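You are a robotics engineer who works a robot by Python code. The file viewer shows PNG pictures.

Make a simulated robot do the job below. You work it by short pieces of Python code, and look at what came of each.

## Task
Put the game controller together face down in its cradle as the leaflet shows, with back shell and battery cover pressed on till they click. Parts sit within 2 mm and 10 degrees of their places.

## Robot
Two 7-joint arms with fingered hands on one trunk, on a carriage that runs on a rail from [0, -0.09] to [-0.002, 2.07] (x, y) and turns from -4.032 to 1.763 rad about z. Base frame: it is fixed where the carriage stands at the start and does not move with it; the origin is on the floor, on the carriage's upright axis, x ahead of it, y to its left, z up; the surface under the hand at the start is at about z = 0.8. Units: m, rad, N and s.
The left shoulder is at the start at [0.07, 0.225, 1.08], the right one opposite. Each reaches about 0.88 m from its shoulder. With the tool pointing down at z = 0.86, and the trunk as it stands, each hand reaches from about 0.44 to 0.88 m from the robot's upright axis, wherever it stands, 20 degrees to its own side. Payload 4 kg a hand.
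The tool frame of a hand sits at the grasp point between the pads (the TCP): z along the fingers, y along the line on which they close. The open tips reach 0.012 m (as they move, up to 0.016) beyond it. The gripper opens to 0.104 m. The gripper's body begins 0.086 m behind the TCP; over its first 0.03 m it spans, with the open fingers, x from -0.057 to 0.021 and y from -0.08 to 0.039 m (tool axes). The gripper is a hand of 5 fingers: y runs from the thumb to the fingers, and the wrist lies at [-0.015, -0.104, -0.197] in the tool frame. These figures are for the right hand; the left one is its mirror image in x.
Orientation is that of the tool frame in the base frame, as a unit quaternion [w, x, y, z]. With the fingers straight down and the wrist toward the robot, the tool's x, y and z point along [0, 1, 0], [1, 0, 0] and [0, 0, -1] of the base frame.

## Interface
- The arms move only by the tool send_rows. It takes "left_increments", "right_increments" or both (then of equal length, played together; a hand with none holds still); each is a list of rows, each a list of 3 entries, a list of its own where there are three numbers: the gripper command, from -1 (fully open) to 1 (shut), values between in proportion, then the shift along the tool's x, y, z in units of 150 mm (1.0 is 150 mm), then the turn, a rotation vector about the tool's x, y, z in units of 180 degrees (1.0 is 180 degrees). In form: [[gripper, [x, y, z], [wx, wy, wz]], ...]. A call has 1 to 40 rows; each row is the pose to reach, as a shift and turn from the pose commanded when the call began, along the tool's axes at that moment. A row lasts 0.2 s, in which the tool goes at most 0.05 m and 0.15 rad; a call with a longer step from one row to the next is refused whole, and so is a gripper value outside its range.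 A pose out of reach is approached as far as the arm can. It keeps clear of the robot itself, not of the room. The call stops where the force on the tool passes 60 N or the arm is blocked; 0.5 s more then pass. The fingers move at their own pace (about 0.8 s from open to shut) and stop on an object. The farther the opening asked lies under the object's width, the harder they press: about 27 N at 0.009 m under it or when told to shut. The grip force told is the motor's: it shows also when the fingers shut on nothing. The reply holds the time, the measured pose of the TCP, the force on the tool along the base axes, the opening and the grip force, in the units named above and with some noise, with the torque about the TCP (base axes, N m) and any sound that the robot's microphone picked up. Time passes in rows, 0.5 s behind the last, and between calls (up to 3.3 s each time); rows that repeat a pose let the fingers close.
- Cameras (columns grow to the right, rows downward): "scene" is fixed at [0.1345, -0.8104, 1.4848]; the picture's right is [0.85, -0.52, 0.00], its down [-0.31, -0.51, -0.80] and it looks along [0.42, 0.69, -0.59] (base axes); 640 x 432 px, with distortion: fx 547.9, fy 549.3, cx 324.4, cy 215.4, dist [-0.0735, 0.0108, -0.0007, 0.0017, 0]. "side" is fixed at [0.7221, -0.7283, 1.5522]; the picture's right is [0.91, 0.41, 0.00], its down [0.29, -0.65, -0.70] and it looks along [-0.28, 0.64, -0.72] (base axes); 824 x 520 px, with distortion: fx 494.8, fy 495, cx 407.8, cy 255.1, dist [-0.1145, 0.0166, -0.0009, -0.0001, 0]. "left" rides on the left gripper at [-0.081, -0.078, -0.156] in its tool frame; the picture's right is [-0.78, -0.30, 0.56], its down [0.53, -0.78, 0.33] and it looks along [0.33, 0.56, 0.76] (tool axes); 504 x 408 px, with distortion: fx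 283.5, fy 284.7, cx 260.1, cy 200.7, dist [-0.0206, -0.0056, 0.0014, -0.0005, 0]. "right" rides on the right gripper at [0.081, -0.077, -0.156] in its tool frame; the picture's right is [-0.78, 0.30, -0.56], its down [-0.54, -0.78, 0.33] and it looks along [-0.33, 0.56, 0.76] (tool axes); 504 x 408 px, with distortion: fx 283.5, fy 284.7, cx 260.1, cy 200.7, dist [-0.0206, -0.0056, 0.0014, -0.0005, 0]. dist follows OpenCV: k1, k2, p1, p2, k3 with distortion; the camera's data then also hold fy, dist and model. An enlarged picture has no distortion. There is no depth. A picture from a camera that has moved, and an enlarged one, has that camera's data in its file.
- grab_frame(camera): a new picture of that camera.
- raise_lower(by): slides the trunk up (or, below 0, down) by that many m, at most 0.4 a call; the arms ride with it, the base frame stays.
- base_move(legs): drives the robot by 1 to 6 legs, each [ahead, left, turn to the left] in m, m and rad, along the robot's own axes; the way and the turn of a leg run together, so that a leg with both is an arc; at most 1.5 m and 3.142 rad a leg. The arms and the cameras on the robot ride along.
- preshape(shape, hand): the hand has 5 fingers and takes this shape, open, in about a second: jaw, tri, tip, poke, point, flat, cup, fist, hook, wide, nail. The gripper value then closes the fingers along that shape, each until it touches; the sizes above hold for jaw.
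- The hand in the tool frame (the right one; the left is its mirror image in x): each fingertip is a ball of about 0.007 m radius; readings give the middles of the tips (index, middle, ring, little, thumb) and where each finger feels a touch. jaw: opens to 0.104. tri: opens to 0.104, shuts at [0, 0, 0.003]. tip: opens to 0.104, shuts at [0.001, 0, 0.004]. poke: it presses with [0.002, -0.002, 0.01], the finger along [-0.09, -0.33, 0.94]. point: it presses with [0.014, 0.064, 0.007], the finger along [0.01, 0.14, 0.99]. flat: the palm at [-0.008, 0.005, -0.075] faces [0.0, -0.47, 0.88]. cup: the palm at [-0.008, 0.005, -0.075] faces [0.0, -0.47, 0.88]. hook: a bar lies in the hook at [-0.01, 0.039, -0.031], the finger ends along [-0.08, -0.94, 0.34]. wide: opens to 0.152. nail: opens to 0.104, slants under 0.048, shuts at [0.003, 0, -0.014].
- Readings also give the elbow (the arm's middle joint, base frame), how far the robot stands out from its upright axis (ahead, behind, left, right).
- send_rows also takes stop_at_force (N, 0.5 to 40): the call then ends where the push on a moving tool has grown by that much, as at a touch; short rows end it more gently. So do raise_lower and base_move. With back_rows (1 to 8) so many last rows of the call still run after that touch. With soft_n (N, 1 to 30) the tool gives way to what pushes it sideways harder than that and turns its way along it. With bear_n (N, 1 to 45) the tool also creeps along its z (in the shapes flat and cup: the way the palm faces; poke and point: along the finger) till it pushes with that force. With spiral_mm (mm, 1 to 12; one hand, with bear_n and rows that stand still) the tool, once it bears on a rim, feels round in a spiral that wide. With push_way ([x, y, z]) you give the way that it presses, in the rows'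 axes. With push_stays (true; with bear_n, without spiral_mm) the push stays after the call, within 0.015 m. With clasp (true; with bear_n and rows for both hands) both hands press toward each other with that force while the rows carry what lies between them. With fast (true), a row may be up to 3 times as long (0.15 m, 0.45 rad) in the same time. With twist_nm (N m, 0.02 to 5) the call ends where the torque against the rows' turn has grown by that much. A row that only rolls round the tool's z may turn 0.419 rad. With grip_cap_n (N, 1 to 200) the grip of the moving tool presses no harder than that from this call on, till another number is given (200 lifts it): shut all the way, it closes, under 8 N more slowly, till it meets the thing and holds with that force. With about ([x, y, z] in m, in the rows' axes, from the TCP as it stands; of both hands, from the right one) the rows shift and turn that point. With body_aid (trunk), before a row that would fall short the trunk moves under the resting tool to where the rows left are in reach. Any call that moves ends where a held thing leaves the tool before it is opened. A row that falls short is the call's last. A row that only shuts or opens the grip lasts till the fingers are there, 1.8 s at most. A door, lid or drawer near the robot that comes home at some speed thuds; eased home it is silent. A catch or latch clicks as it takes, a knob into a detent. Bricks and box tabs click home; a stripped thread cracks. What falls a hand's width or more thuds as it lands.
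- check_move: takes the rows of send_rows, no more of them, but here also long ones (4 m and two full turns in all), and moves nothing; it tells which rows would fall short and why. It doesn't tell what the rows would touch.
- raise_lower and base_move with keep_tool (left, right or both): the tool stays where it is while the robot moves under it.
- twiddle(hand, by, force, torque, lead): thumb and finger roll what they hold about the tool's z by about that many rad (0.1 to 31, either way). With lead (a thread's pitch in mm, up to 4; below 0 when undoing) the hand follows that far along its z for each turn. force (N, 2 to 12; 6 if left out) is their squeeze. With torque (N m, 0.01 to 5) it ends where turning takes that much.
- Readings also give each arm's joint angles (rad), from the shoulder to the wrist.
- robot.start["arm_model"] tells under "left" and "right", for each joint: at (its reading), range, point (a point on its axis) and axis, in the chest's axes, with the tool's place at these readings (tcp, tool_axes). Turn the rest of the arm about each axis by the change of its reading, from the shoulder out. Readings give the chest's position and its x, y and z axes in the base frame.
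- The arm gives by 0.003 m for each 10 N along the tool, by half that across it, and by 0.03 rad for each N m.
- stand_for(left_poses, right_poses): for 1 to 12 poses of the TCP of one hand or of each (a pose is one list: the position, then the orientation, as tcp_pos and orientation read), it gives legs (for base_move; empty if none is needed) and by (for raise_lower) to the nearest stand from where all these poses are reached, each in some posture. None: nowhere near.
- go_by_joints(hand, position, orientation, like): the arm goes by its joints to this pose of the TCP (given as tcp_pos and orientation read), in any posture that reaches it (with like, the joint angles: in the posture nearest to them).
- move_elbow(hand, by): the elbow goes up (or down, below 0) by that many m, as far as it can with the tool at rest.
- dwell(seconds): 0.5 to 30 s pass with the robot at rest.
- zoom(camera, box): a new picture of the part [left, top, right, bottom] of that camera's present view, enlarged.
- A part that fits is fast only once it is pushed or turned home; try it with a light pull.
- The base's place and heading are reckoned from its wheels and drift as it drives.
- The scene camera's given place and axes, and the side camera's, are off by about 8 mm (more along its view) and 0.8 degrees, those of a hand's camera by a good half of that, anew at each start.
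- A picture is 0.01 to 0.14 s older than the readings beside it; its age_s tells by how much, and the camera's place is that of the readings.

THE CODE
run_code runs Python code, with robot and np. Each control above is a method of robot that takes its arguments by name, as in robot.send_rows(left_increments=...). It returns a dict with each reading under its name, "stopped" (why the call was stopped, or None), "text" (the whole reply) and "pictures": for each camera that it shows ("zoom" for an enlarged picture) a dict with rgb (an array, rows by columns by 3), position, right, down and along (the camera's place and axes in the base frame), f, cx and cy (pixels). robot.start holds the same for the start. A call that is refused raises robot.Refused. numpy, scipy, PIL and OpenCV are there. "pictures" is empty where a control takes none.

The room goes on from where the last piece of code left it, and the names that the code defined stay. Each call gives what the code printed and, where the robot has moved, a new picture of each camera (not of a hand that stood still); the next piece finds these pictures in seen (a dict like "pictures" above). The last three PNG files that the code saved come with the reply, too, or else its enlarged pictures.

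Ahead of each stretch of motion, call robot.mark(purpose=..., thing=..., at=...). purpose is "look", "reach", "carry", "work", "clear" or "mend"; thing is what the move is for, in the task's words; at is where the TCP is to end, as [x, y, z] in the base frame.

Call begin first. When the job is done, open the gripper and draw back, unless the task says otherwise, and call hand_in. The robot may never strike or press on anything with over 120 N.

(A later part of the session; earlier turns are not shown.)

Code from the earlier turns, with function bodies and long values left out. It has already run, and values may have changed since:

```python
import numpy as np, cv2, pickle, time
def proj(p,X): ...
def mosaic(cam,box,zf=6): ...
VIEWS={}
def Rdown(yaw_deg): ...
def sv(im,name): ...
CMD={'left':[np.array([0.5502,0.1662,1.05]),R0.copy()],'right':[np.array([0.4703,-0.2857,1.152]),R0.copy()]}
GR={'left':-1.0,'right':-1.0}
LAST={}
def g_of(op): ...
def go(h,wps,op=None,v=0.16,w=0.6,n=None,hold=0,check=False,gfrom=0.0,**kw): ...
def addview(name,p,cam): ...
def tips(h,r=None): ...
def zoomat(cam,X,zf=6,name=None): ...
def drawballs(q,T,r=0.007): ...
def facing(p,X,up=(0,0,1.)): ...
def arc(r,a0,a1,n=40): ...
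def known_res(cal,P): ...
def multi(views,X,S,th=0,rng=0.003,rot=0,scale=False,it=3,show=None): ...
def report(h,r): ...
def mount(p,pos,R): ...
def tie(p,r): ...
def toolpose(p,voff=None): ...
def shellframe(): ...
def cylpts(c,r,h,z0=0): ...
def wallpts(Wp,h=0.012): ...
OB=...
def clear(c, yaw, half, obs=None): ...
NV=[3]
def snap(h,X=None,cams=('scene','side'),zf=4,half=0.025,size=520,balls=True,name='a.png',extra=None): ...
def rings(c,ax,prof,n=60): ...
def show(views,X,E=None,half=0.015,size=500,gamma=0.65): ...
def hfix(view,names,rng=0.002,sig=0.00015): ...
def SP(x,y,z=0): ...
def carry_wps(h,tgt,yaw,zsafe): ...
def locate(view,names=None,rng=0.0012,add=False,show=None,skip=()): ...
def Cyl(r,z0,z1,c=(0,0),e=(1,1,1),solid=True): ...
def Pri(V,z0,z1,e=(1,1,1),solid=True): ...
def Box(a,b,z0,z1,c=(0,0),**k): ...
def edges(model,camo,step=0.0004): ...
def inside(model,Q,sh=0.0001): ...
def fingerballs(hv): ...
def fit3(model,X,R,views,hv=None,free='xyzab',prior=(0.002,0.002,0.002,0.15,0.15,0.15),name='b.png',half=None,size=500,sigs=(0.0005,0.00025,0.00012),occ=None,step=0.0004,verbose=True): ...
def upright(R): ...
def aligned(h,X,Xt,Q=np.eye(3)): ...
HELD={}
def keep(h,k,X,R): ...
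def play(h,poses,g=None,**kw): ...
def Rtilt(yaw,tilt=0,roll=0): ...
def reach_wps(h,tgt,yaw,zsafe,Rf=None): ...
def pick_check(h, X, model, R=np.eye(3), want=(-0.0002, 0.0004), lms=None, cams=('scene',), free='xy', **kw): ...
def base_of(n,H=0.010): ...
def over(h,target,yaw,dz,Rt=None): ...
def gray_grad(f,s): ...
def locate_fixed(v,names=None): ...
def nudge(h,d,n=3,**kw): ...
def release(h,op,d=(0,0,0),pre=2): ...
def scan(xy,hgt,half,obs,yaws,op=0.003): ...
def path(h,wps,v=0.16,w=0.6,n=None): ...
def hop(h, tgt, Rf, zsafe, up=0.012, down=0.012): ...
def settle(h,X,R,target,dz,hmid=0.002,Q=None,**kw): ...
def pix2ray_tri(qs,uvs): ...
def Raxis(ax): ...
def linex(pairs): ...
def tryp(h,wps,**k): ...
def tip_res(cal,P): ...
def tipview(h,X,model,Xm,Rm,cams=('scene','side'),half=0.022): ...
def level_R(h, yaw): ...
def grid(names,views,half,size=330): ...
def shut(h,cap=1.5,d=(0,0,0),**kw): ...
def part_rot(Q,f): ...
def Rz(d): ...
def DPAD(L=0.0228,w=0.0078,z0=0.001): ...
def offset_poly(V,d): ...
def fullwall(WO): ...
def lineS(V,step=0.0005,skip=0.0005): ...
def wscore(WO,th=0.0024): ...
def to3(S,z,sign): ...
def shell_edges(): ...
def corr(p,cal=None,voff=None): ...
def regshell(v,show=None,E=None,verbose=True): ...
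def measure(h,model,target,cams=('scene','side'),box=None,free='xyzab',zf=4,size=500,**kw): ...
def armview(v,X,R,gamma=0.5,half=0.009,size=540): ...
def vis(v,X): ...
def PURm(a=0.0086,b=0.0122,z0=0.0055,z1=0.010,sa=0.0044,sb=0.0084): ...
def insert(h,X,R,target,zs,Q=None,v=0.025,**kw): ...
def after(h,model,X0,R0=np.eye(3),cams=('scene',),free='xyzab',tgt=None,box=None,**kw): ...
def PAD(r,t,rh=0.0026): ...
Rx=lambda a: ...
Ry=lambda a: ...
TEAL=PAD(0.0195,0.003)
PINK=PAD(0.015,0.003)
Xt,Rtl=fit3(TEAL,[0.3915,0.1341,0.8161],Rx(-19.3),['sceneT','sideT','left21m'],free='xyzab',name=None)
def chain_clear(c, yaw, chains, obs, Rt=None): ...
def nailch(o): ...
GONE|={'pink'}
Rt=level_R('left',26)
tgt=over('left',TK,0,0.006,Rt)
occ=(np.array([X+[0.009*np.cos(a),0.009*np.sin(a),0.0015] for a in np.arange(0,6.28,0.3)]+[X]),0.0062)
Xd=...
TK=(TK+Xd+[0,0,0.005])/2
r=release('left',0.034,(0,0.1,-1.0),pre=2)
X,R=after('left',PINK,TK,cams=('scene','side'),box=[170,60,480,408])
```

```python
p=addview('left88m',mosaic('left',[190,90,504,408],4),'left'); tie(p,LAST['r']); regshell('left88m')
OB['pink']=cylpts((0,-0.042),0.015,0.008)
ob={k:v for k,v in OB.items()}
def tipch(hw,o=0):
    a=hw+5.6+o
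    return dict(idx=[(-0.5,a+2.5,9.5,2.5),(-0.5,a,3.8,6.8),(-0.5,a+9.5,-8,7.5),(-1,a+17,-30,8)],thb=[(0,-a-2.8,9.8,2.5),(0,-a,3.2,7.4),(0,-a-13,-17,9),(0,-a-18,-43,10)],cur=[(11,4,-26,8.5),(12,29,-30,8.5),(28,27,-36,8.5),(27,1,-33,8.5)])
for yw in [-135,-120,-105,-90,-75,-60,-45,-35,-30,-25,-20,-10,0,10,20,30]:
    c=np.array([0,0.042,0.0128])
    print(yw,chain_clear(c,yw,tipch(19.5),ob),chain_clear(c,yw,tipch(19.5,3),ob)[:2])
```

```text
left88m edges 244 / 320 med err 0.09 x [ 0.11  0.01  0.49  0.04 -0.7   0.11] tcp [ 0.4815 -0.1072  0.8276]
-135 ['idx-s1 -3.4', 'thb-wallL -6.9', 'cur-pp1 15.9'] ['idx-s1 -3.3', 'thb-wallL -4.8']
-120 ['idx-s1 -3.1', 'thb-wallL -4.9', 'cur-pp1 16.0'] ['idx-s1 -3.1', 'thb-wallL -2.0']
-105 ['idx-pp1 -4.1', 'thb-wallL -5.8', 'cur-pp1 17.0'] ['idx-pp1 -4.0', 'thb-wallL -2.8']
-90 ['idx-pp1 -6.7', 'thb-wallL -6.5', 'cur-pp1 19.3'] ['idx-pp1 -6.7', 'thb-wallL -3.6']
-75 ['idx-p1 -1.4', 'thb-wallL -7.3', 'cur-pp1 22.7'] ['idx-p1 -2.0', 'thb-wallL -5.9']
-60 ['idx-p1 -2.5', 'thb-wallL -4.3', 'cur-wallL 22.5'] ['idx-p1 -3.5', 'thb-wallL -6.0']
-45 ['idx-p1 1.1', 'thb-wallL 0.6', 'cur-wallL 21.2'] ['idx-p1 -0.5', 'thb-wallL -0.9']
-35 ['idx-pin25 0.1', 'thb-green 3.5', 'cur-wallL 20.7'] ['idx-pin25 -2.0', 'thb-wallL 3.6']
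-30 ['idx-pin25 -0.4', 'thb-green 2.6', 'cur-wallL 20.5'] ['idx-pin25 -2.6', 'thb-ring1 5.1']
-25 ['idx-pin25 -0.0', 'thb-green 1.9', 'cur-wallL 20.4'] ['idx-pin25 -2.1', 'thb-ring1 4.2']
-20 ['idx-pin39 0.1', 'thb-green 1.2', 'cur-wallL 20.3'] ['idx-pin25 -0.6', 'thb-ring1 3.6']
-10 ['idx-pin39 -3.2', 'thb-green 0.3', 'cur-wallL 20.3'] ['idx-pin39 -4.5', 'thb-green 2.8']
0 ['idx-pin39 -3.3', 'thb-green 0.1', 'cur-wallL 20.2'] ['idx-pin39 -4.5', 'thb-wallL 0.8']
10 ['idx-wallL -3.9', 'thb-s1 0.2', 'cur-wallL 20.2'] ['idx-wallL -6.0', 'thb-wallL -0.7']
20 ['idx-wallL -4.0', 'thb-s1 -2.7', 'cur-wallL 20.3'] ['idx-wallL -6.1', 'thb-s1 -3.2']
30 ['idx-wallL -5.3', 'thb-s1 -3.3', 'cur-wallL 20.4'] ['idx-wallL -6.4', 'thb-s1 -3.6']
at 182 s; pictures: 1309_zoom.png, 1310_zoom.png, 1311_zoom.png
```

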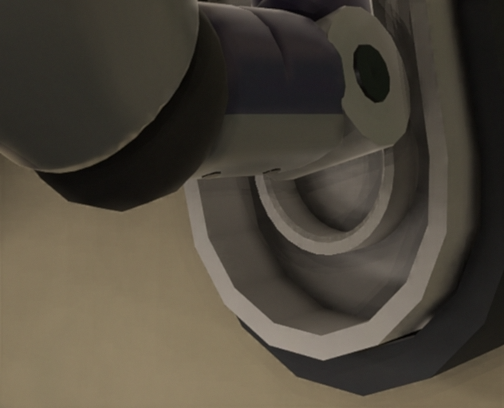

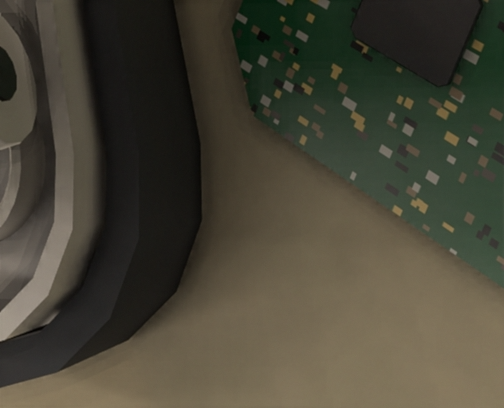

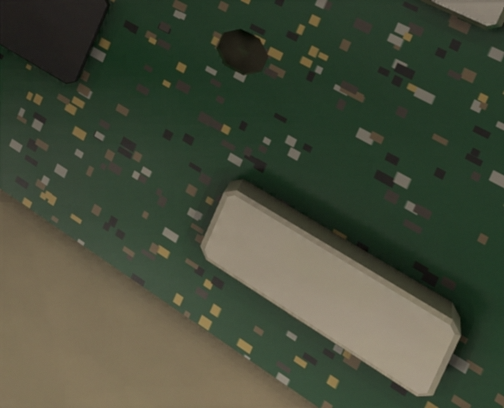

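```python
p0,Rc=CMD['left']
Cm=Xt+Rtl@np.array([0,-0.002,0.0015]); print('pinch centre',Cm)
tgt=np.array([Cm[0],Cm[1]+0.0004,0.8096+0.0118])
robot.mark(purpose='reach',thing='teal rubber pad',at=tgt.tolist())
r=go('left',[(p0+[0,0,0.018],Rc,0.3),(p0+[-0.008,0.022,0.044],Rdown(21),0.35)],check=True)
r=robot.preshape(shape='tip',hand='left'); GR['left']=-1.0
r=go('left',[(np.array([0.405,0.10,0.872]),2),(tgt+[0,-0.001,0.022],0,0.3),(tgt,0,0.6)],op=0.049,hold=2,check=True)
d=pick_check('left',Xt,TEAL,Rtl,want=(0,0),cams=('scene','side'),half=0.036)
t,Rt=toolpose(VIEWS[f'left{NV[0]-1}']); print('disc mid in tool',(HELD['left'][0]+HELD['left'][1][:,2]*0.0015+Rt.T@d)*1e3)
```

```text
pinch centre [0.3915 0.1327 0.8181]
t=182.9 left cmd [ 0.4745 -0.0856  0.8726] yaw 21.0 meas-cmd mm [-0.4  1.5 -0.5] rot mrad [-3.3  2.3  3.3] F [0.2, 0.0, -0.1] open 0.0338 grip 0.1 stopped None 
    tips mm [ -1.9  25.2 -13.6] [ -3.  -25.1 -14.9] q [0.979, 0.024, -1.511, 1.625, 0.361, -1.836, 1.827] chest z 1.248
t=187.6 left cmd [0.3895 0.135  0.8218] yaw 0.0 meas-cmd mm [0. 0. 0.] rot mrad [0. 0. 0.] F [0.7, -1.2, 0.4] open 0.051 grip 0.1 stopped stopped in row 14 (left hand): the held thing left the tool; the commanded pose is now the measured one 
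    tips mm [ 0.5 34.   4.4] [ -0.2 -31.5   3.1] q [0.894, 0.82, -1.724, 2.238, 0.136, -1.4, 1.653] chest z 1.25
    >> left_mean force: [-0.48, 0.33, 3.29] | right_mean force: [0.31, 0.09, -0.05] | stopped in row 14 (left hand): the held thing left the tool; the commanded pose is now the measured one
fit X [0.3899 0.1349 0.816 ] axis [-0.001  0.332  0.943] tilt 19.4 yaw 0.0 scores [(510, 1.93)]
view 89 part in tool mm [0.1  0.01 5.88] seen-known [-1.66  0.83  0.  ] tcp [0.3898 0.1348 0.8219] shift mm [0.01 0.11 0.  ]
disc mid in tool [0.6033 0.0113 4.4653]
at 188 s; pictures: scene, left, side, a.png
```

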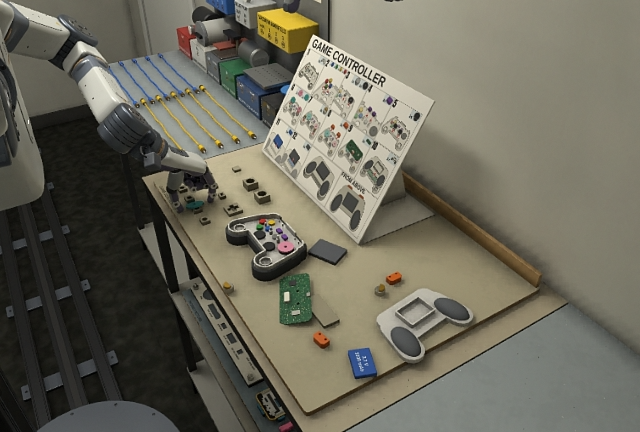

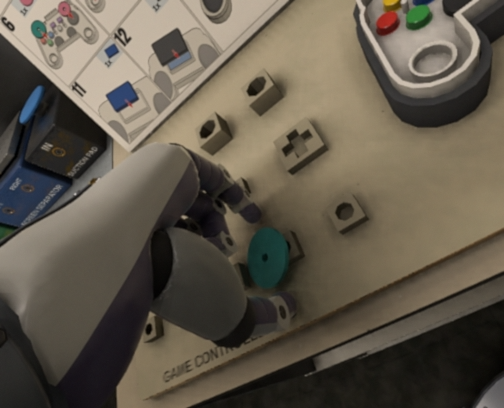

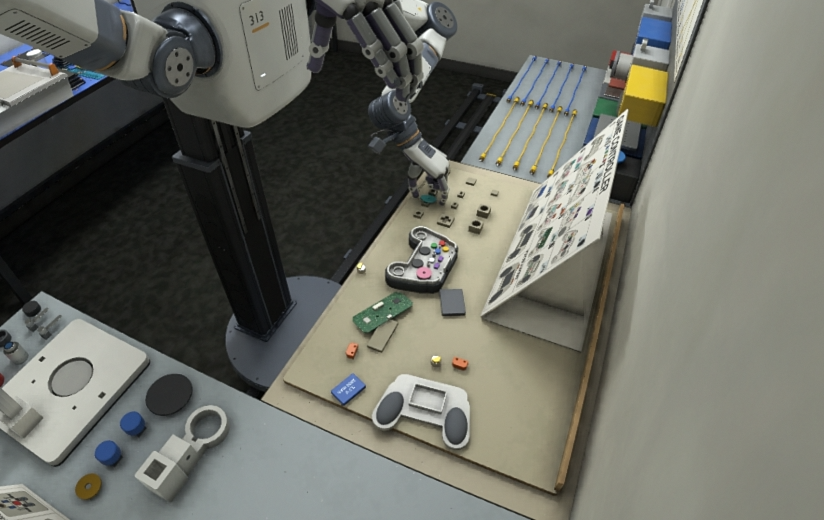

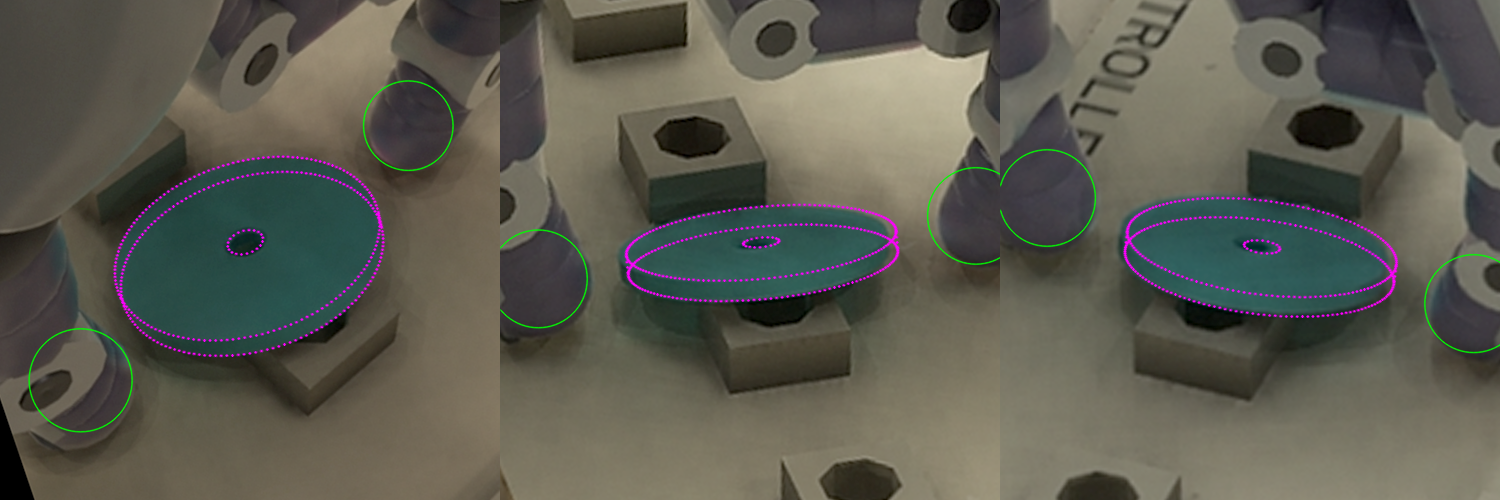

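```python
Xt,Rtl=fit3(TEAL,Xt+[-0.0011,0,0],Rtl,['scene89','side89'],free='xyzab',name=None,prior=(0.002,0.002,0.001,0.05,0.05,0.05))
r=shut('left',1.5,np.array([0.0,-0.0011,-0.0001]))
k=snap('left',Xt,half=0.03,balls=False,name=None,zf=3)
X,R=fit3(TEAL,Xt,Rtl,[f'left{k}',f'scene{k}',f'side{k}'],hv=f'left{k}',free='xyzab',size=600,half=0.03); keep('left',k,X,R); print(HELD['left'][0]*1e3)
```

```text
fit X [0.3903 0.1342 0.816 ] axis [0.    0.329 0.944] tilt 19.2 yaw -0.0 scores [(522, 1.86), (521, 1.62)]
t=189.0 left cmd [0.3895 0.1339 0.8217] yaw 0.0 meas-cmd mm [ 0.8 -1.   0.7] rot mrad [ 0.  -2.8  0. ] F [1.6, -0.9, 1.5] open 0.0342 grip 1.4 stopped None 
    tips mm [-0.8 25.2  4.3] [ -0.2 -25.7   3.1] q [0.894, 0.815, -1.724, 2.238, 0.134, -1.403, 1.653] chest z 1.2501
    >> left_mean force: [0.38, 0.16, 0.86] | left_touch: [[-0.0018, 0.0254, 0.0095], -, -, -, [0.0002, -0.0182, 0.003]] | right_mean force: [0.09, 0.01, 0.13]
snap 90 tcp [0.3906 0.1327 0.8225]
fit X [0.3912 0.1347 0.8158] axis [0.005 0.328 0.945] tilt 19.1 yaw 0.0 scores [(405, 2.0), (398, 2.07), (404, 1.79)]
[1.9926 0.5353 6.7682]
at 189 s; pictures: scene, left, side, b.png
```

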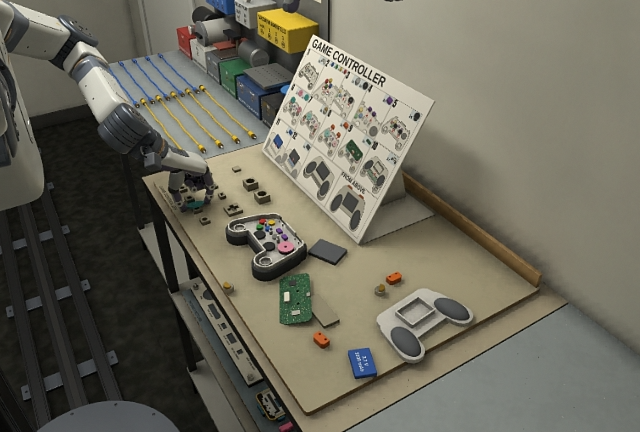

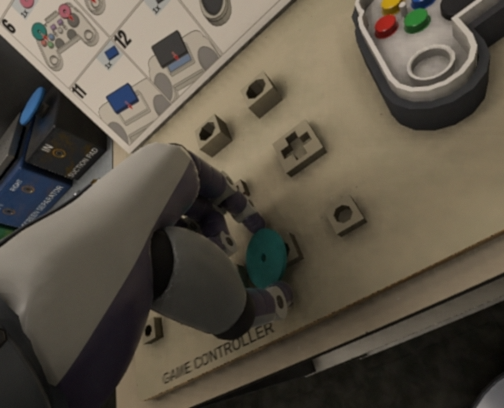

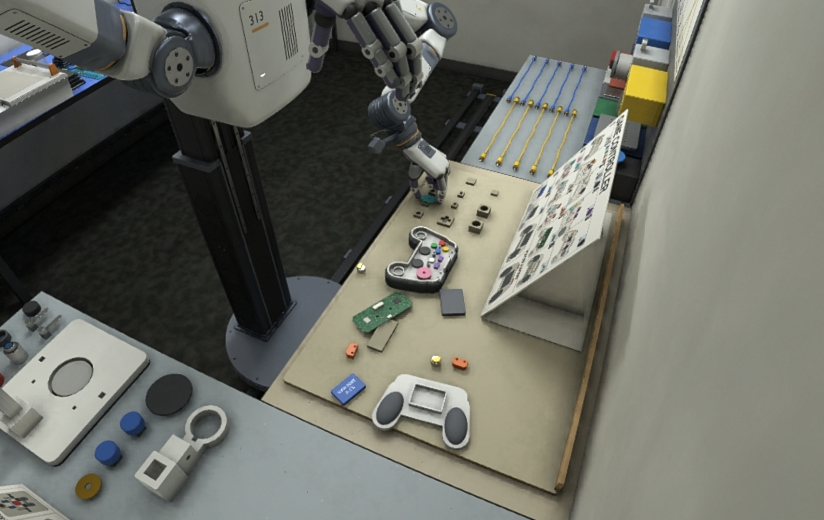

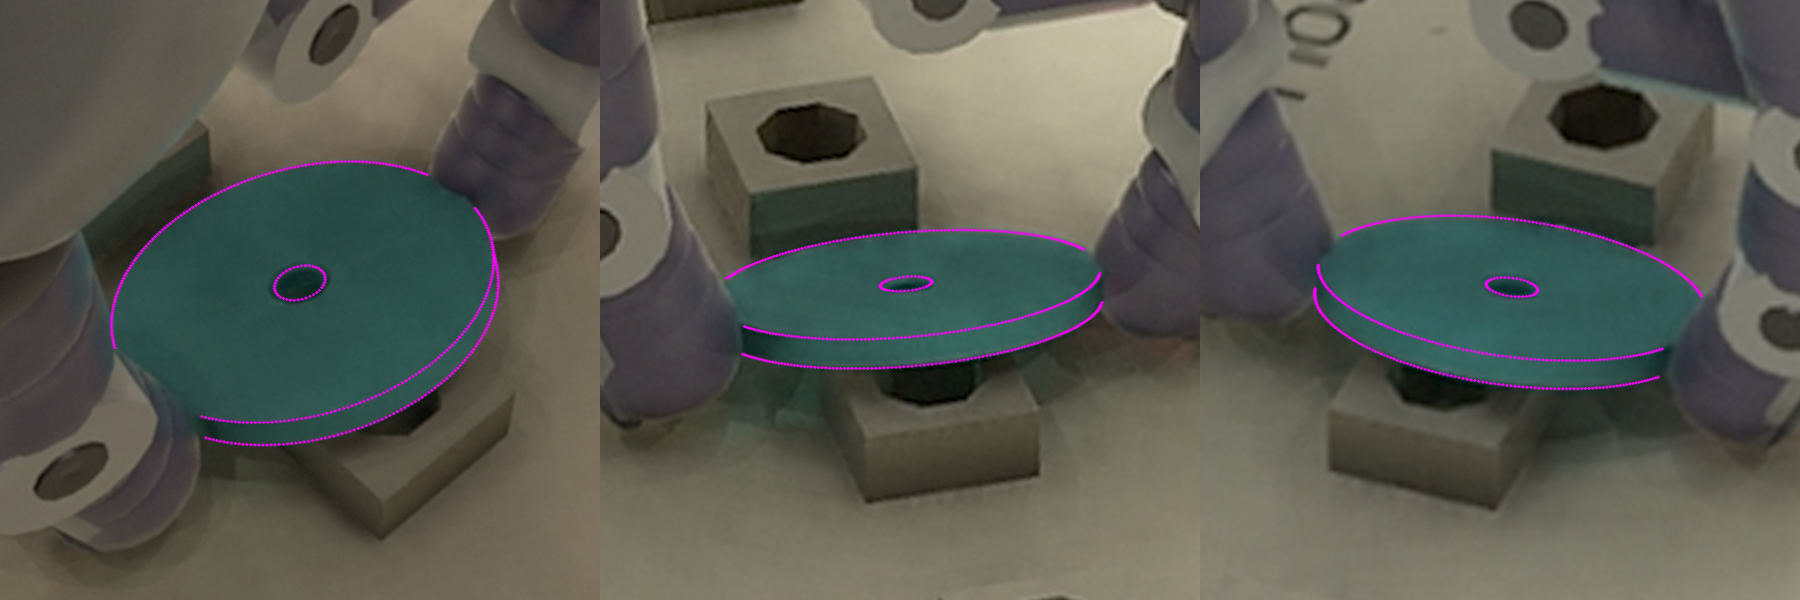

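```python
TT=SP(0,42,5.0)
robot.mark(purpose='carry',thing='teal rubber pad',at=(TT+[0,0,0.009]).tolist())
p0,Rc=CMD['left']
r=play('left',[(p0+[0,0,z],Rc) for z in (0.002,0.007,0.015,0.022)],grip_cap_n=2.5)
k=snap('left',Xt+[0,0,0.022],half=0.03,balls=False,name=None,zf=3)
t,Rt=toolpose(VIEWS[f'left{k}'])
X,R=fit3(TEAL,t+Rt@HELD['left'][0],Rt@HELD['left'][1],[f'left{k}',f'scene{k}',f'side{k}'],hv=f'left{k}',free='xyzab',size=600,half=0.03); keep('left',k,X,R); print(HELD['left'][0]*1e3)
for yw in [-50,-45,-42,-39,-36,-30,-25,-20]:
    Rt=level_R('left',yw); c=np.array([0,0.042,0.0085])-Rt@HELD['left'][0]
    print(yw,c[2].round(4),chain_clear(c,yw,tipch(19.5),OB,Rt),chain_clear(c,yw,tipch(19.5,3),OB,Rt)[:2])
```

```text
t=190.2 left cmd [0.3895 0.1339 0.8437] yaw 0.0 meas-cmd mm [ 0.7 -1.6  1. ] rot mrad [0. 0. 0.] F [-0.1, -0.6, 0.0] open 0.0342 grip 2.5 stopped None 
    tips mm [ 0.  23.8  3.7] [ -0.1 -25.    2.7] q [0.918, 0.829, -1.695, 2.292, 0.182, -1.445, 1.632] chest z 1.25
    >> left_touch: [[-0.0003, 0.0185, 0.0042], -, -, -, [0.0003, -0.0195, 0.0028]]
snap 91 tcp [0.3901 0.1324 0.8447]
fit X [0.39   0.1339 0.8386] axis [0.008 0.355 0.935] tilt 20.8 yaw 0.0 scores [(388, 2.46), (376, 2.43), (381, 1.94)]
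[ 1.44   -0.1441  6.0401]
-50 0.0136 ['idx-p1 -0.4', 'thb-wallL 1.9', 'cur-pp1 22.2'] ['idx-p1 -1.9', 'thb-wallL 0.1']
-45 0.0136 ['idx-p1 0.5', 'thb-wallL 4.0', 'cur-pp1 22.8'] ['idx-p1 -0.8', 'thb-wallL 2.4']
-42 0.0136 ['idx-p1 1.2', 'thb-green 4.2', 'cur-pp1 23.1'] ['idx-p1 -0.2', 'thb-wallL 3.8']
-39 0.0136 ['idx-p1 1.9', 'thb-green 3.6', 'cur-pp1 23.4'] ['idx-p1 0.7', 'thb-wallL 5.2']
-36 0.0136 ['idx-pin25 2.0', 'thb-green 3.1', 'cur-pp1 23.7'] ['idx-pin25 -0.1', 'thb-ring1 4.9']
-30 0.0136 ['idx-pin25 0.6', 'thb-green 2.3', 'cur-pp1 24.2'] ['idx-pin25 -2.1', 'thb-ring1 4.1']
-25 0.0136 ['idx-pin25 0.1', 'thb-green 1.6', 'cur-pp1 24.5'] ['idx-pin25 -2.2', 'thb-ring1 3.7']
-20 0.0136 ['idx-pin25 0.3', 'thb-green 1.2', 'cur-pp1 24.7'] ['idx-pin25 -1.4', 'thb-green 3.5']
at 190 s; pictures: scene, left, side, b.png
```

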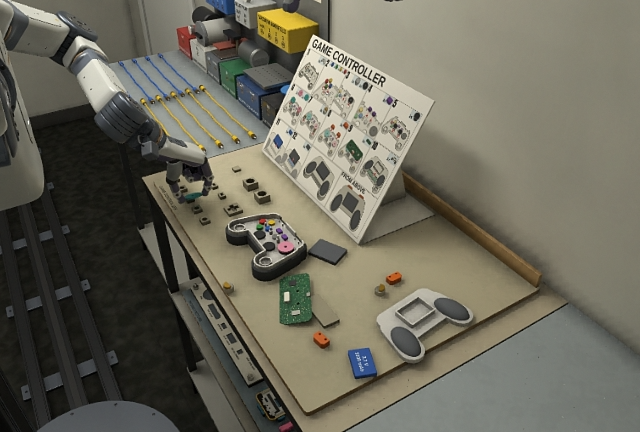

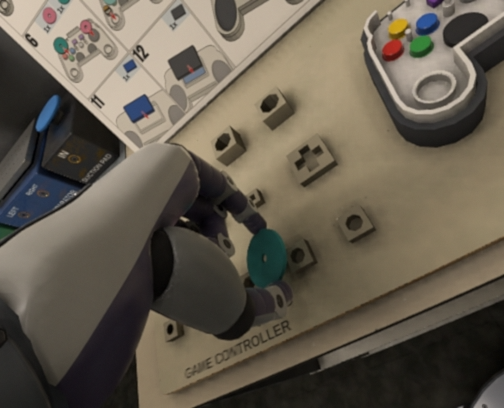

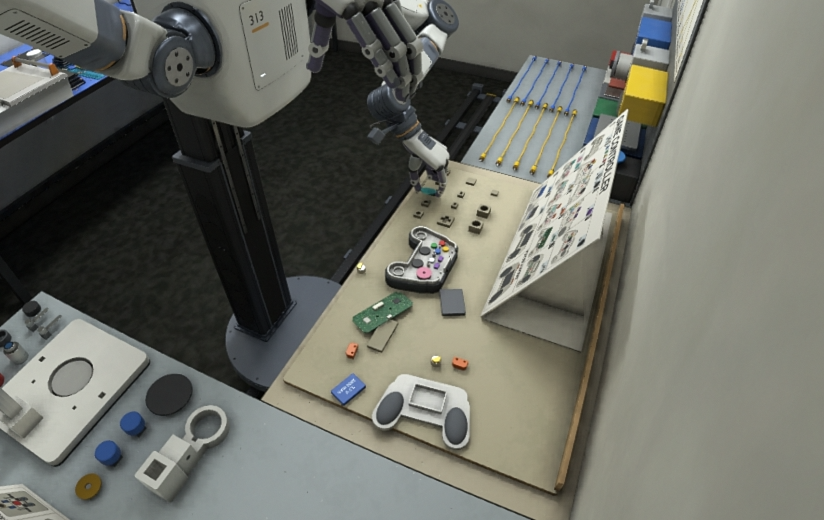

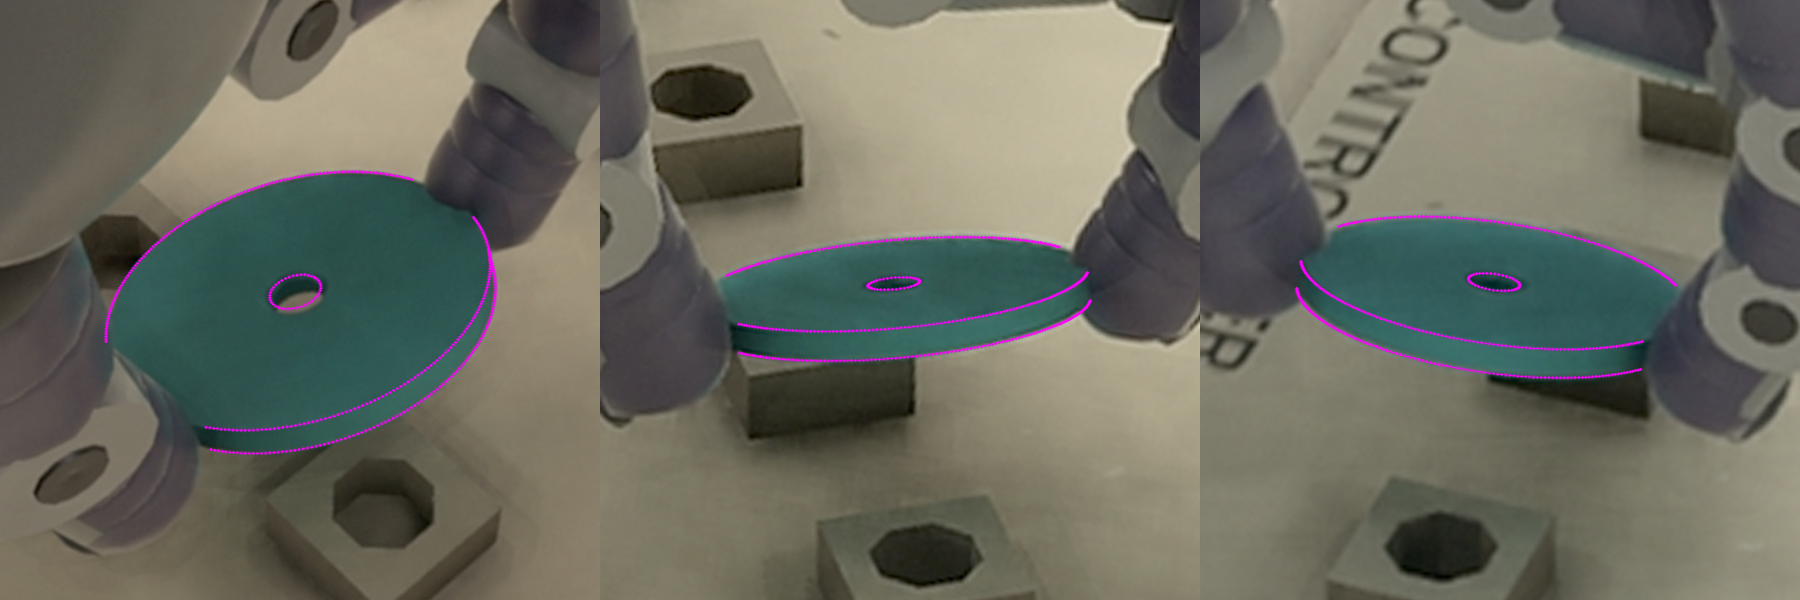

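```python
Rt=level_R('left',-38.5)
tgt=over('left',TT,0,0.008,Rt); print(tgt)
r=go('left',hop('left',tgt,Rt,0.872,up=0.0,down=0.014),hold=2,check=True,w=0.5)
if r: X,R=measure('left',TEAL,TT,cams=('scene','side'),free='xyzab',prior=(0.0015,0.0015,0.001,0.08,0.08,0.08),box=[170,40,490,408],size=600)
```

```text
[ 0.4778 -0.0246  0.8459]
t=193.3 left cmd [ 0.4778 -0.0246  0.8459] yaw -38.5 meas-cmd mm [ 1.2 -0.8 -0.1] rot mrad [-4.6  1.6 -0.9] F [0.5, 0.8, 0.7] open 0.0339 grip 2.8 stopped None 
    tips mm [ 0.  23.8  3.7] [ -1.2 -24.9   3.3] q [1.152, 0.305, -1.808, 1.857, 0.316, -1.311, 1.047] chest z 1.25
    >> left_mean force: [0.43, 0.19, -0.01] | left_touch: [[0.0004, 0.0186, 0.0049], -, -, -, [-0.0002, -0.0191, 0.0023]] | right_mean force: [0.21, -0.02, -0.15]
left92 edges 785 / 981 med err 0.08 x [ 0.39 -0.09  3.83 -0.58 -0.38  0.34] tcp [ 0.4785 -0.026   0.8461]
scene92 edges 691 / 849 med err 0.09 x [ 0.02  0.06 -1.72] 
side92 edges 683 / 903 med err 0.11 x [ 0.15  0.04 -1.8 ] 
fit X [ 0.4806 -0.0233  0.8405] axis [-0.009  0.009  1.   ] tilt 0.7 yaw -38.3 scores [(386, 2.6), (398, 2.75), (271, 1.78)]
view 92 part - target mm [ 0.72 -1.56  7.75] in tool [ 1.19 -0.04  6.44] tcp-cmd [ 0.69 -1.41  0.22]
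at 193 s; pictures: scene, left, side, b.png
```

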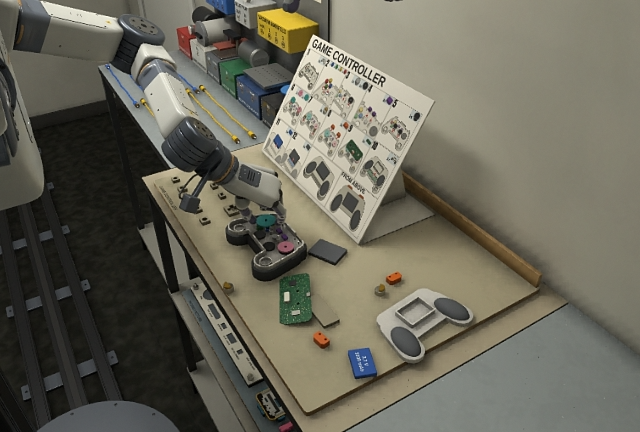

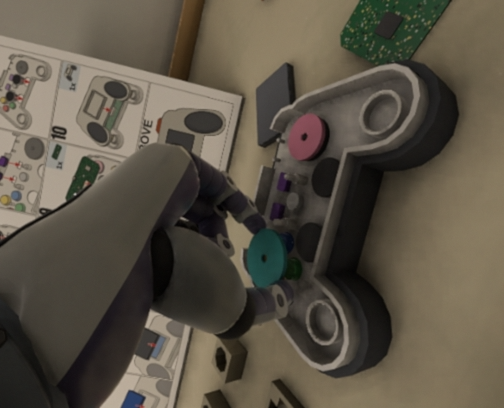

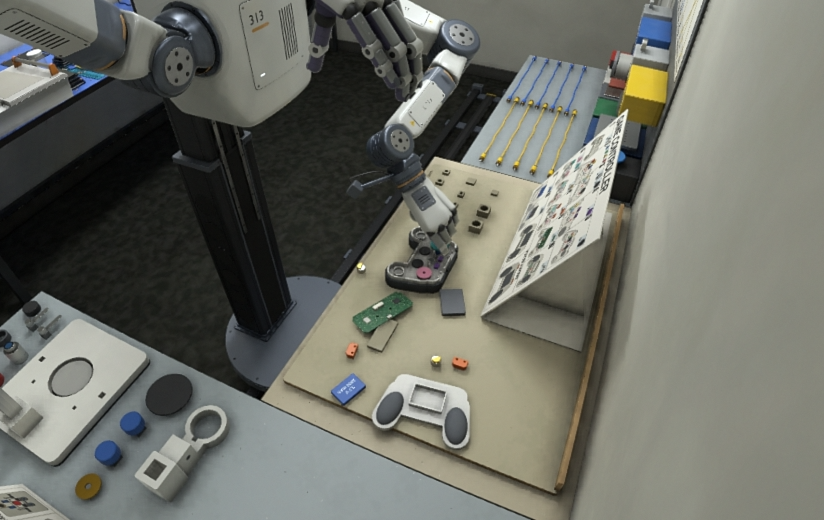

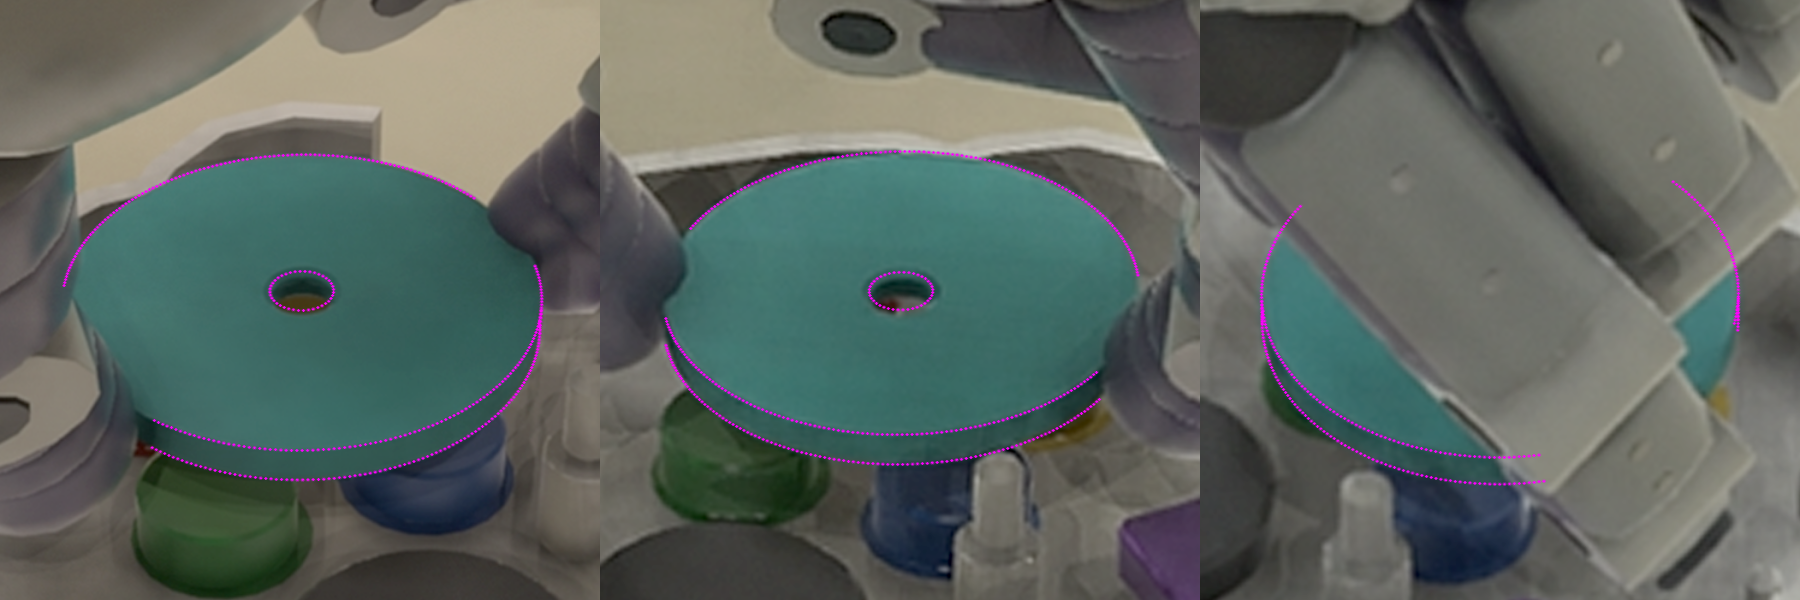

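```python
r=insert('left',X,R,TT,[0.0058,0.0028],Q=np.eye(3),v=0.01)
X,R=measure('left',TEAL,TT,cams=('scene','side'),free='xyzab',prior=(0.0015,0.0015,0.001,0.08,0.08,0.08),box=[170,40,490,408],size=600)
```

```text
t=194.6 left cmd [ 0.4771 -0.023   0.8409] yaw -38.5 meas-cmd mm [ 0.1 -0.8 -1.2] rot mrad [-4.6  1.6 -0.9] F [-0.5, 0.1, 1.8] open 0.0339 grip 2.3 stopped None 
    tips mm [ 0.  23.8  3.7] [  0.2 -25.3   2.8] q [1.143, 0.307, -1.812, 1.852, 0.305, -1.304, 1.049] chest z 1.2501
    >> left_touch: [[0.0003, 0.0187, 0.0034], -, -, -, [-0.0023, -0.0225, 0.0067]]
left93 edges 767 / 961 med err 0.08 x [ 0.49 -0.77  2.4   0.38 -0.87  1.09] tcp [ 0.4777 -0.0247  0.8412]
scene93 edges 702 / 867 med err 0.10 x [ 0.09  0.11 -1.84] 
side93 edges 655 / 871 med err 0.11 x [ 0.13  0.07 -1.74] 
fit X [ 0.48   -0.022   0.8357] axis [-0.002  0.006  1.   ] tilt 0.4 yaw -38.3 scores [(391, 2.48), (403, 2.7), (278, 1.78)]
view 93 part - target mm [ 0.1  -0.2   2.98] in tool [1.38 0.04 6.4 ] tcp-cmd [ 0.64 -1.69  0.3 ]
at 195 s; pictures: scene, left, side, b.png
```

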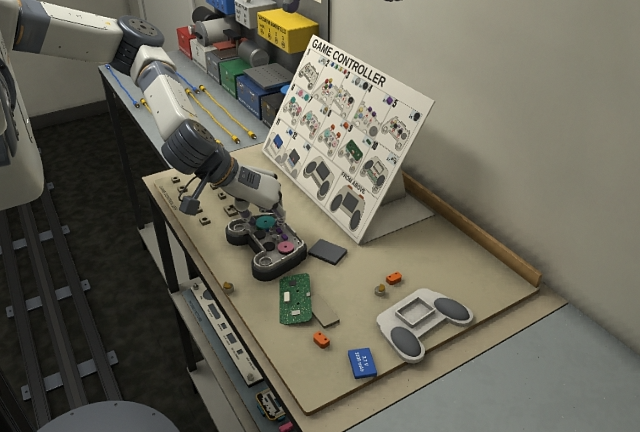

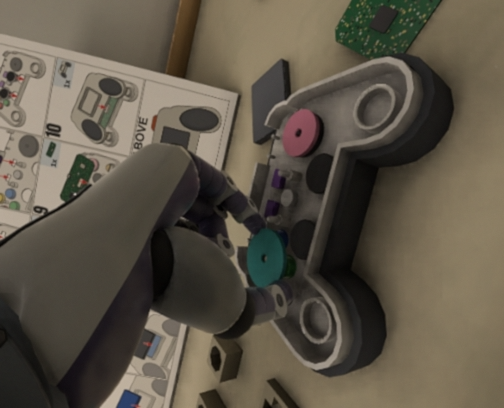

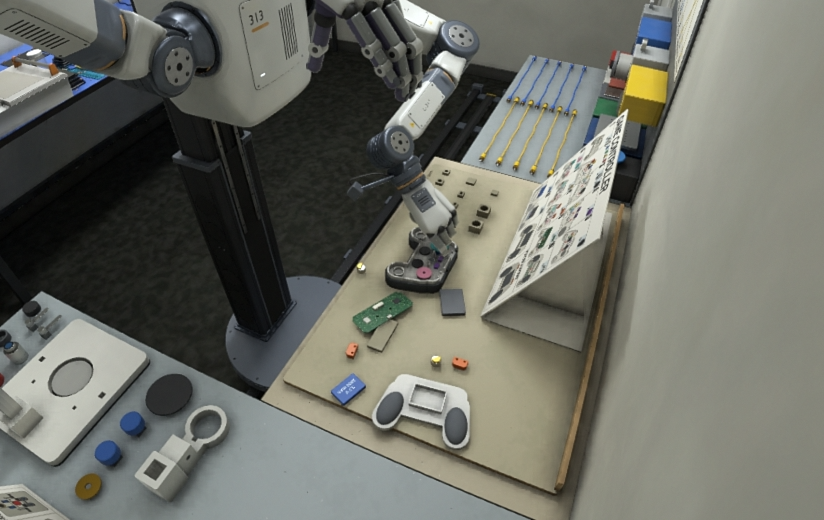

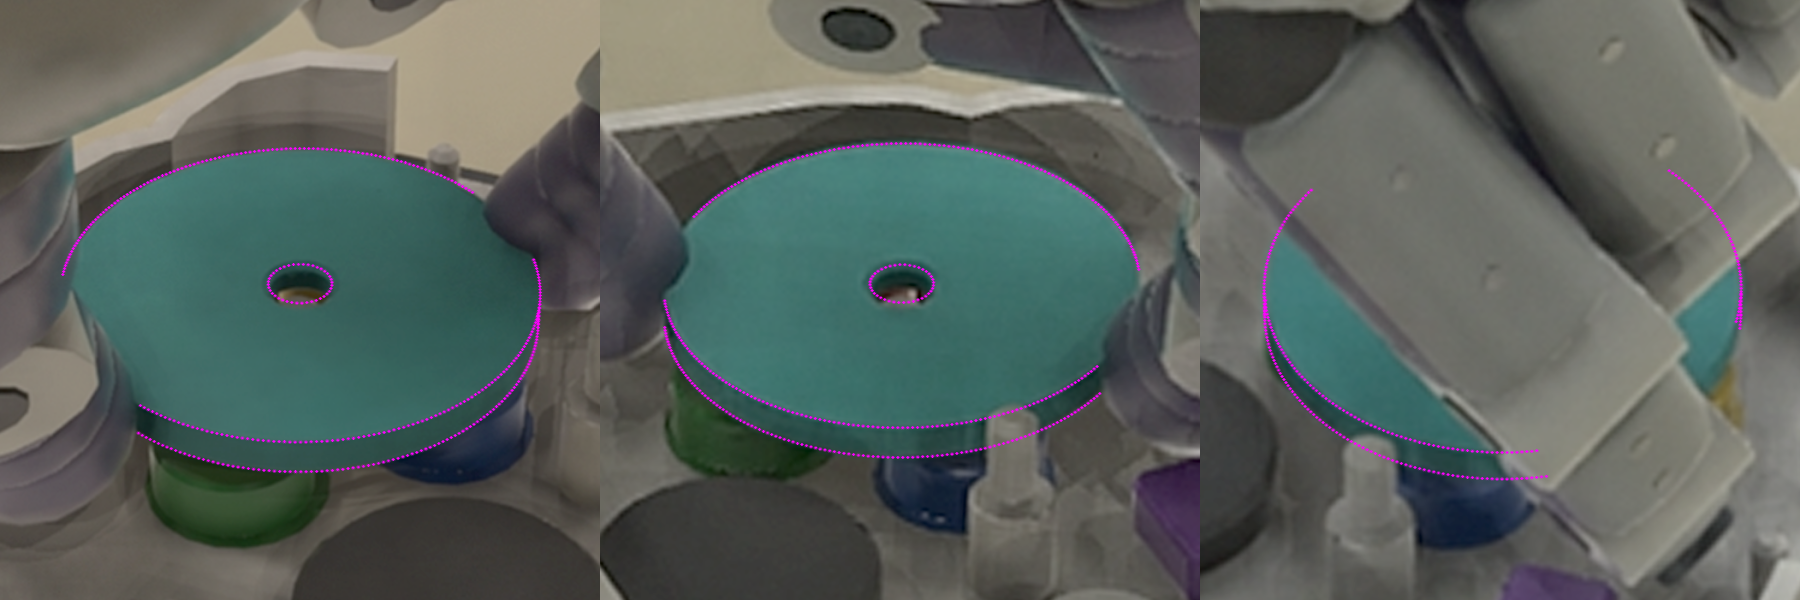

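```python
r=release('left',0.0445,(0,0,0.3),pre=1)
X,R=after('left',TEAL,TT,cams=('scene','side'),box=[170,40,490,408],size=600)
```

```text
t=195.9 left cmd [ 0.4771 -0.023   0.8412] yaw -38.5 meas-cmd mm [ 1.9 -1.1 -0.7] rot mrad [-4.6  1.6 -0.9] F [-0.9, 0.8, -0.4] open 0.0412 grip 0.0 stopped None 
    tips mm [ 0.  27.1  4.4] [  0.2 -29.7   2.8] q [1.143, 0.305, -1.812, 1.85, 0.305, -1.304, 1.049] chest z 1.25
    >> left_touch: [[0.0047, 0.0313, 0.0084], -, -, -, -]
left94 edges 751 / 940 med err 0.08 x [ 0.74 -0.59  4.1  -0.62 -0.78  0.52] tcp [ 0.4781 -0.025   0.8412]
scene94 edges 722 / 886 med err 0.09 x [ 0.15 -0.07 -3.31] 
side94 edges 660 / 866 med err 0.11 x [ 0.2   0.14 -3.28] 
fit X [ 0.4803 -0.0221  0.8332] axis [ 0.001 -0.001  1.   ] tilt 0.1 yaw 0.0 scores [(482, 2.45), (490, 2.55), (271, 1.91)]
view 94 off mm [ 0.43 -0.31  0.45]
at 196 s; pictures: scene, left, side, b.png
```

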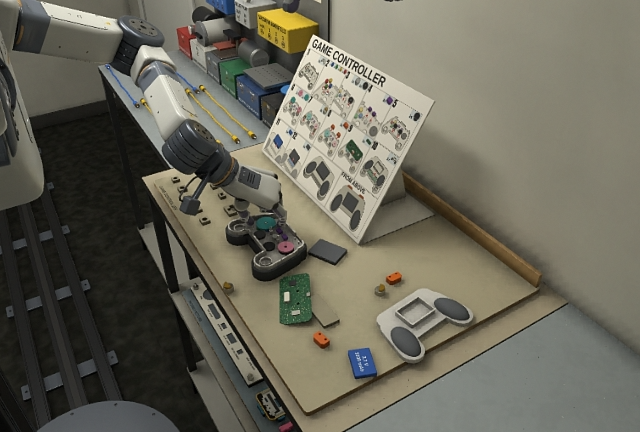

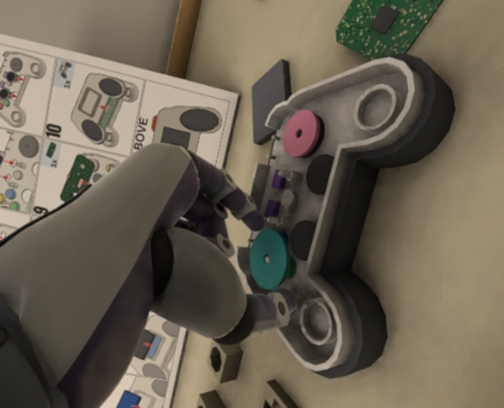

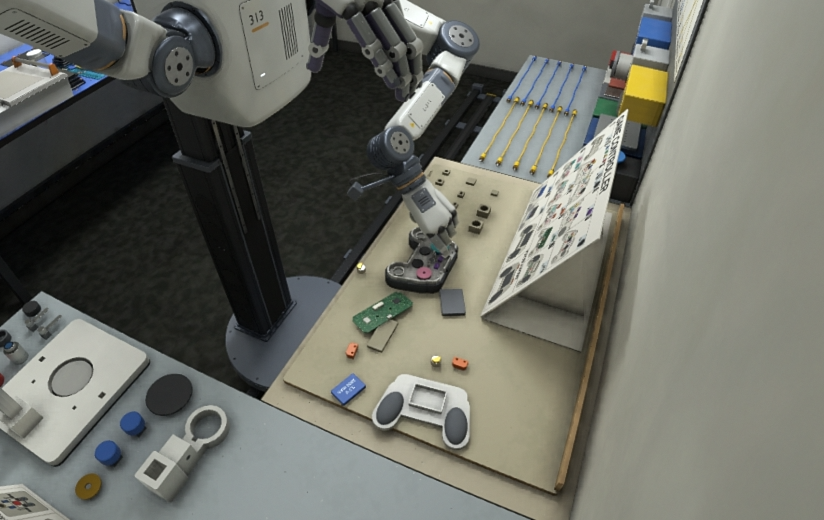

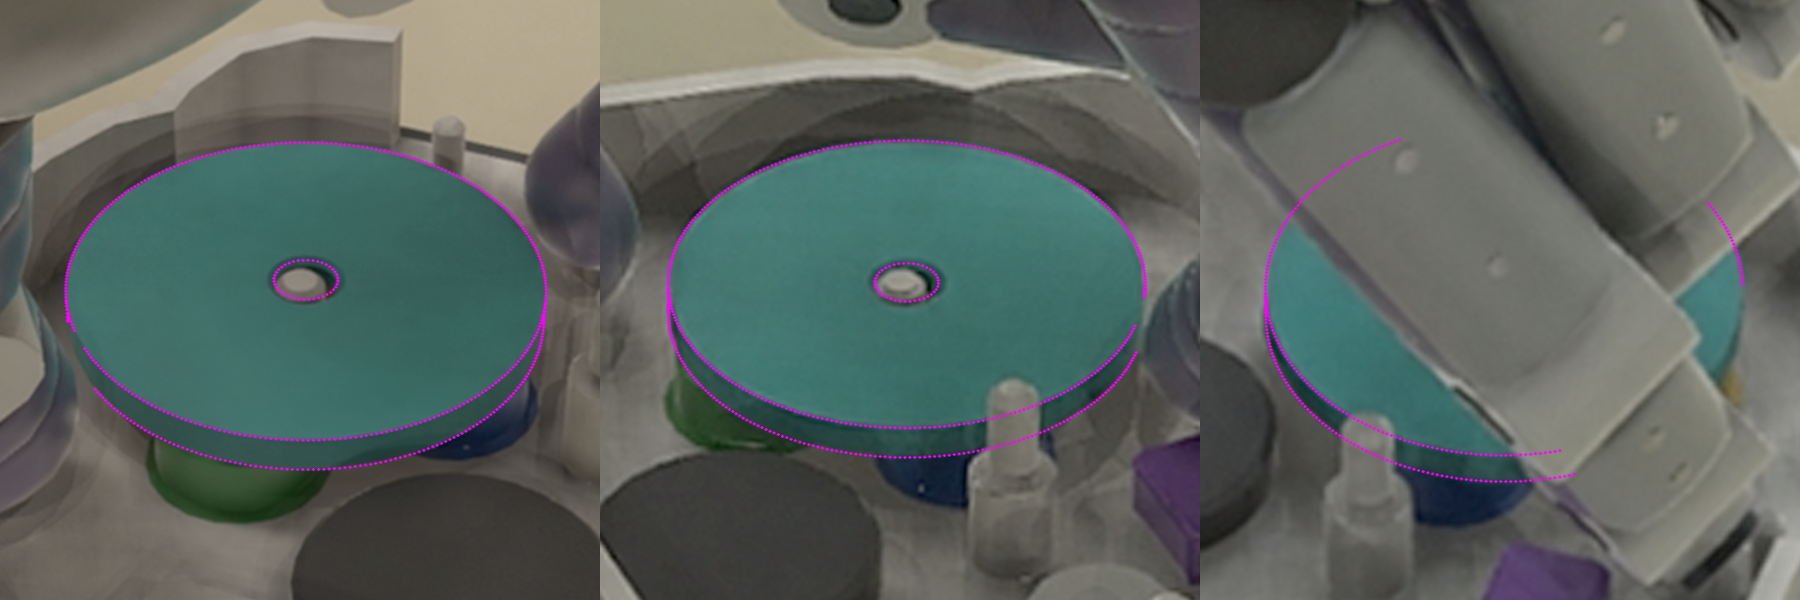

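```python
OB['teal']=cylpts((0,0.042),0.0195,0.0085)
print([ (k,v['rgb'].shape) for k,v in VIEWS.items() if v['rgb'].shape[0]>900])
p=addview('leafS',mosaic('scene',[260,30,440,250],6),'scene')
def leaf(p,u0,u1,v0,v1,res=0.0002):
    p=corr(p); uu,vv=np.meshgrid(np.arange(u0,u1,res),np.arange(v1,v0,-res))
    P=np.stack([0.613+vv*0.5-0.003,0.279-uu,0.8096+vv*0.866+0.002],-1)
    uv=proj(p,P.reshape(-1,3)).reshape(*uu.shape,2).astype(np.float32); return cv2.remap(p['rgb'],uv[...,0],uv[...,1],cv2.INTER_CUBIC)
sv(leaf(p,0,0.43,0,0.31,0.00025),'a.png')
```

```text
[('scene0', (1595, 2144, 3)), ('side0', (1835, 1353, 3)), ('right0', (1216, 1575, 3)), ('left0', (1316, 1361, 3)), ('left1', (1642, 2036, 3)), ('left2', (1657, 1642, 3)), ('left10m', (1080, 801, 3)), ('left11', (1043, 1043, 3)), ('left12', (1043, 1043, 3)), ('left13', (1043, 1043, 3)), ('left17', (1043, 1043, 3)), ('left18', (1043, 1043, 3)), ('left19', (1043, 1043, 3)), ('left21m', (1528, 1031, 3)), ('left23', (1043, 1043, 3)), ('left24', (1043, 1043, 3)), ('sceneB', (1595, 2144, 3)), ('sideB', (1835, 1353, 3)), ('rightB', (1090, 1391, 3)), ('leftB', (1843, 1059, 3)), ('leftBx', (1843, 1059, 3)), ('left35', (1043, 1043, 3)), ('left36', (1043, 1043, 3)), ('left37', (1043, 1043, 3)), ('left41', (1043, 1043, 3)), ('left42', (1043, 1043, 3)), ('left43', (1043, 1043, 3)), ('left44', (1043, 1043, 3)), ('left45', (1043, 1043, 3)), ('left49', (1115, 1011, 3)), ('left50', (1402, 1211, 3)), ('left51', (1402, 1211, 3)), ('left52', (1402, 1211, 3)), ('left56', (1402, 1211, 3)), ('left57', (1402, 1211, 3)), ('left58', (1402, 1211, 3)), ('left59', (1402, 1211, 3)), ('left60m', (1256, 1153, 3)), ('left67', (1334, 1154, 3)), ('left68', (1402, 1211, 3)), ('left69', (1402, 1211, 3)), ('left70', (1402, 1211, 3)), ('left71', (1402,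 1211, 3)), ('left74', (1402, 1211, 3)), ('left75', (1402, 1211, 3)), ('left76', (1402, 1211, 3)), ('left79', (1402, 1211, 3)), ('left80', (1402, 1211, 3)), ('left81', (1402, 1211, 3)), ('left82m', (1040, 1006, 3)), ('left86', (1405, 1253, 3)), ('left87', (1405, 1253, 3)), ('left88', (1405, 1253, 3)), ('left88m', (1294, 1278, 3)), ('left92', (1488, 1294, 3)), ('left93', (1488, 1294, 3)), ('left94', (1488, 1294, 3))]
at 196 s; pictures: a.png
```

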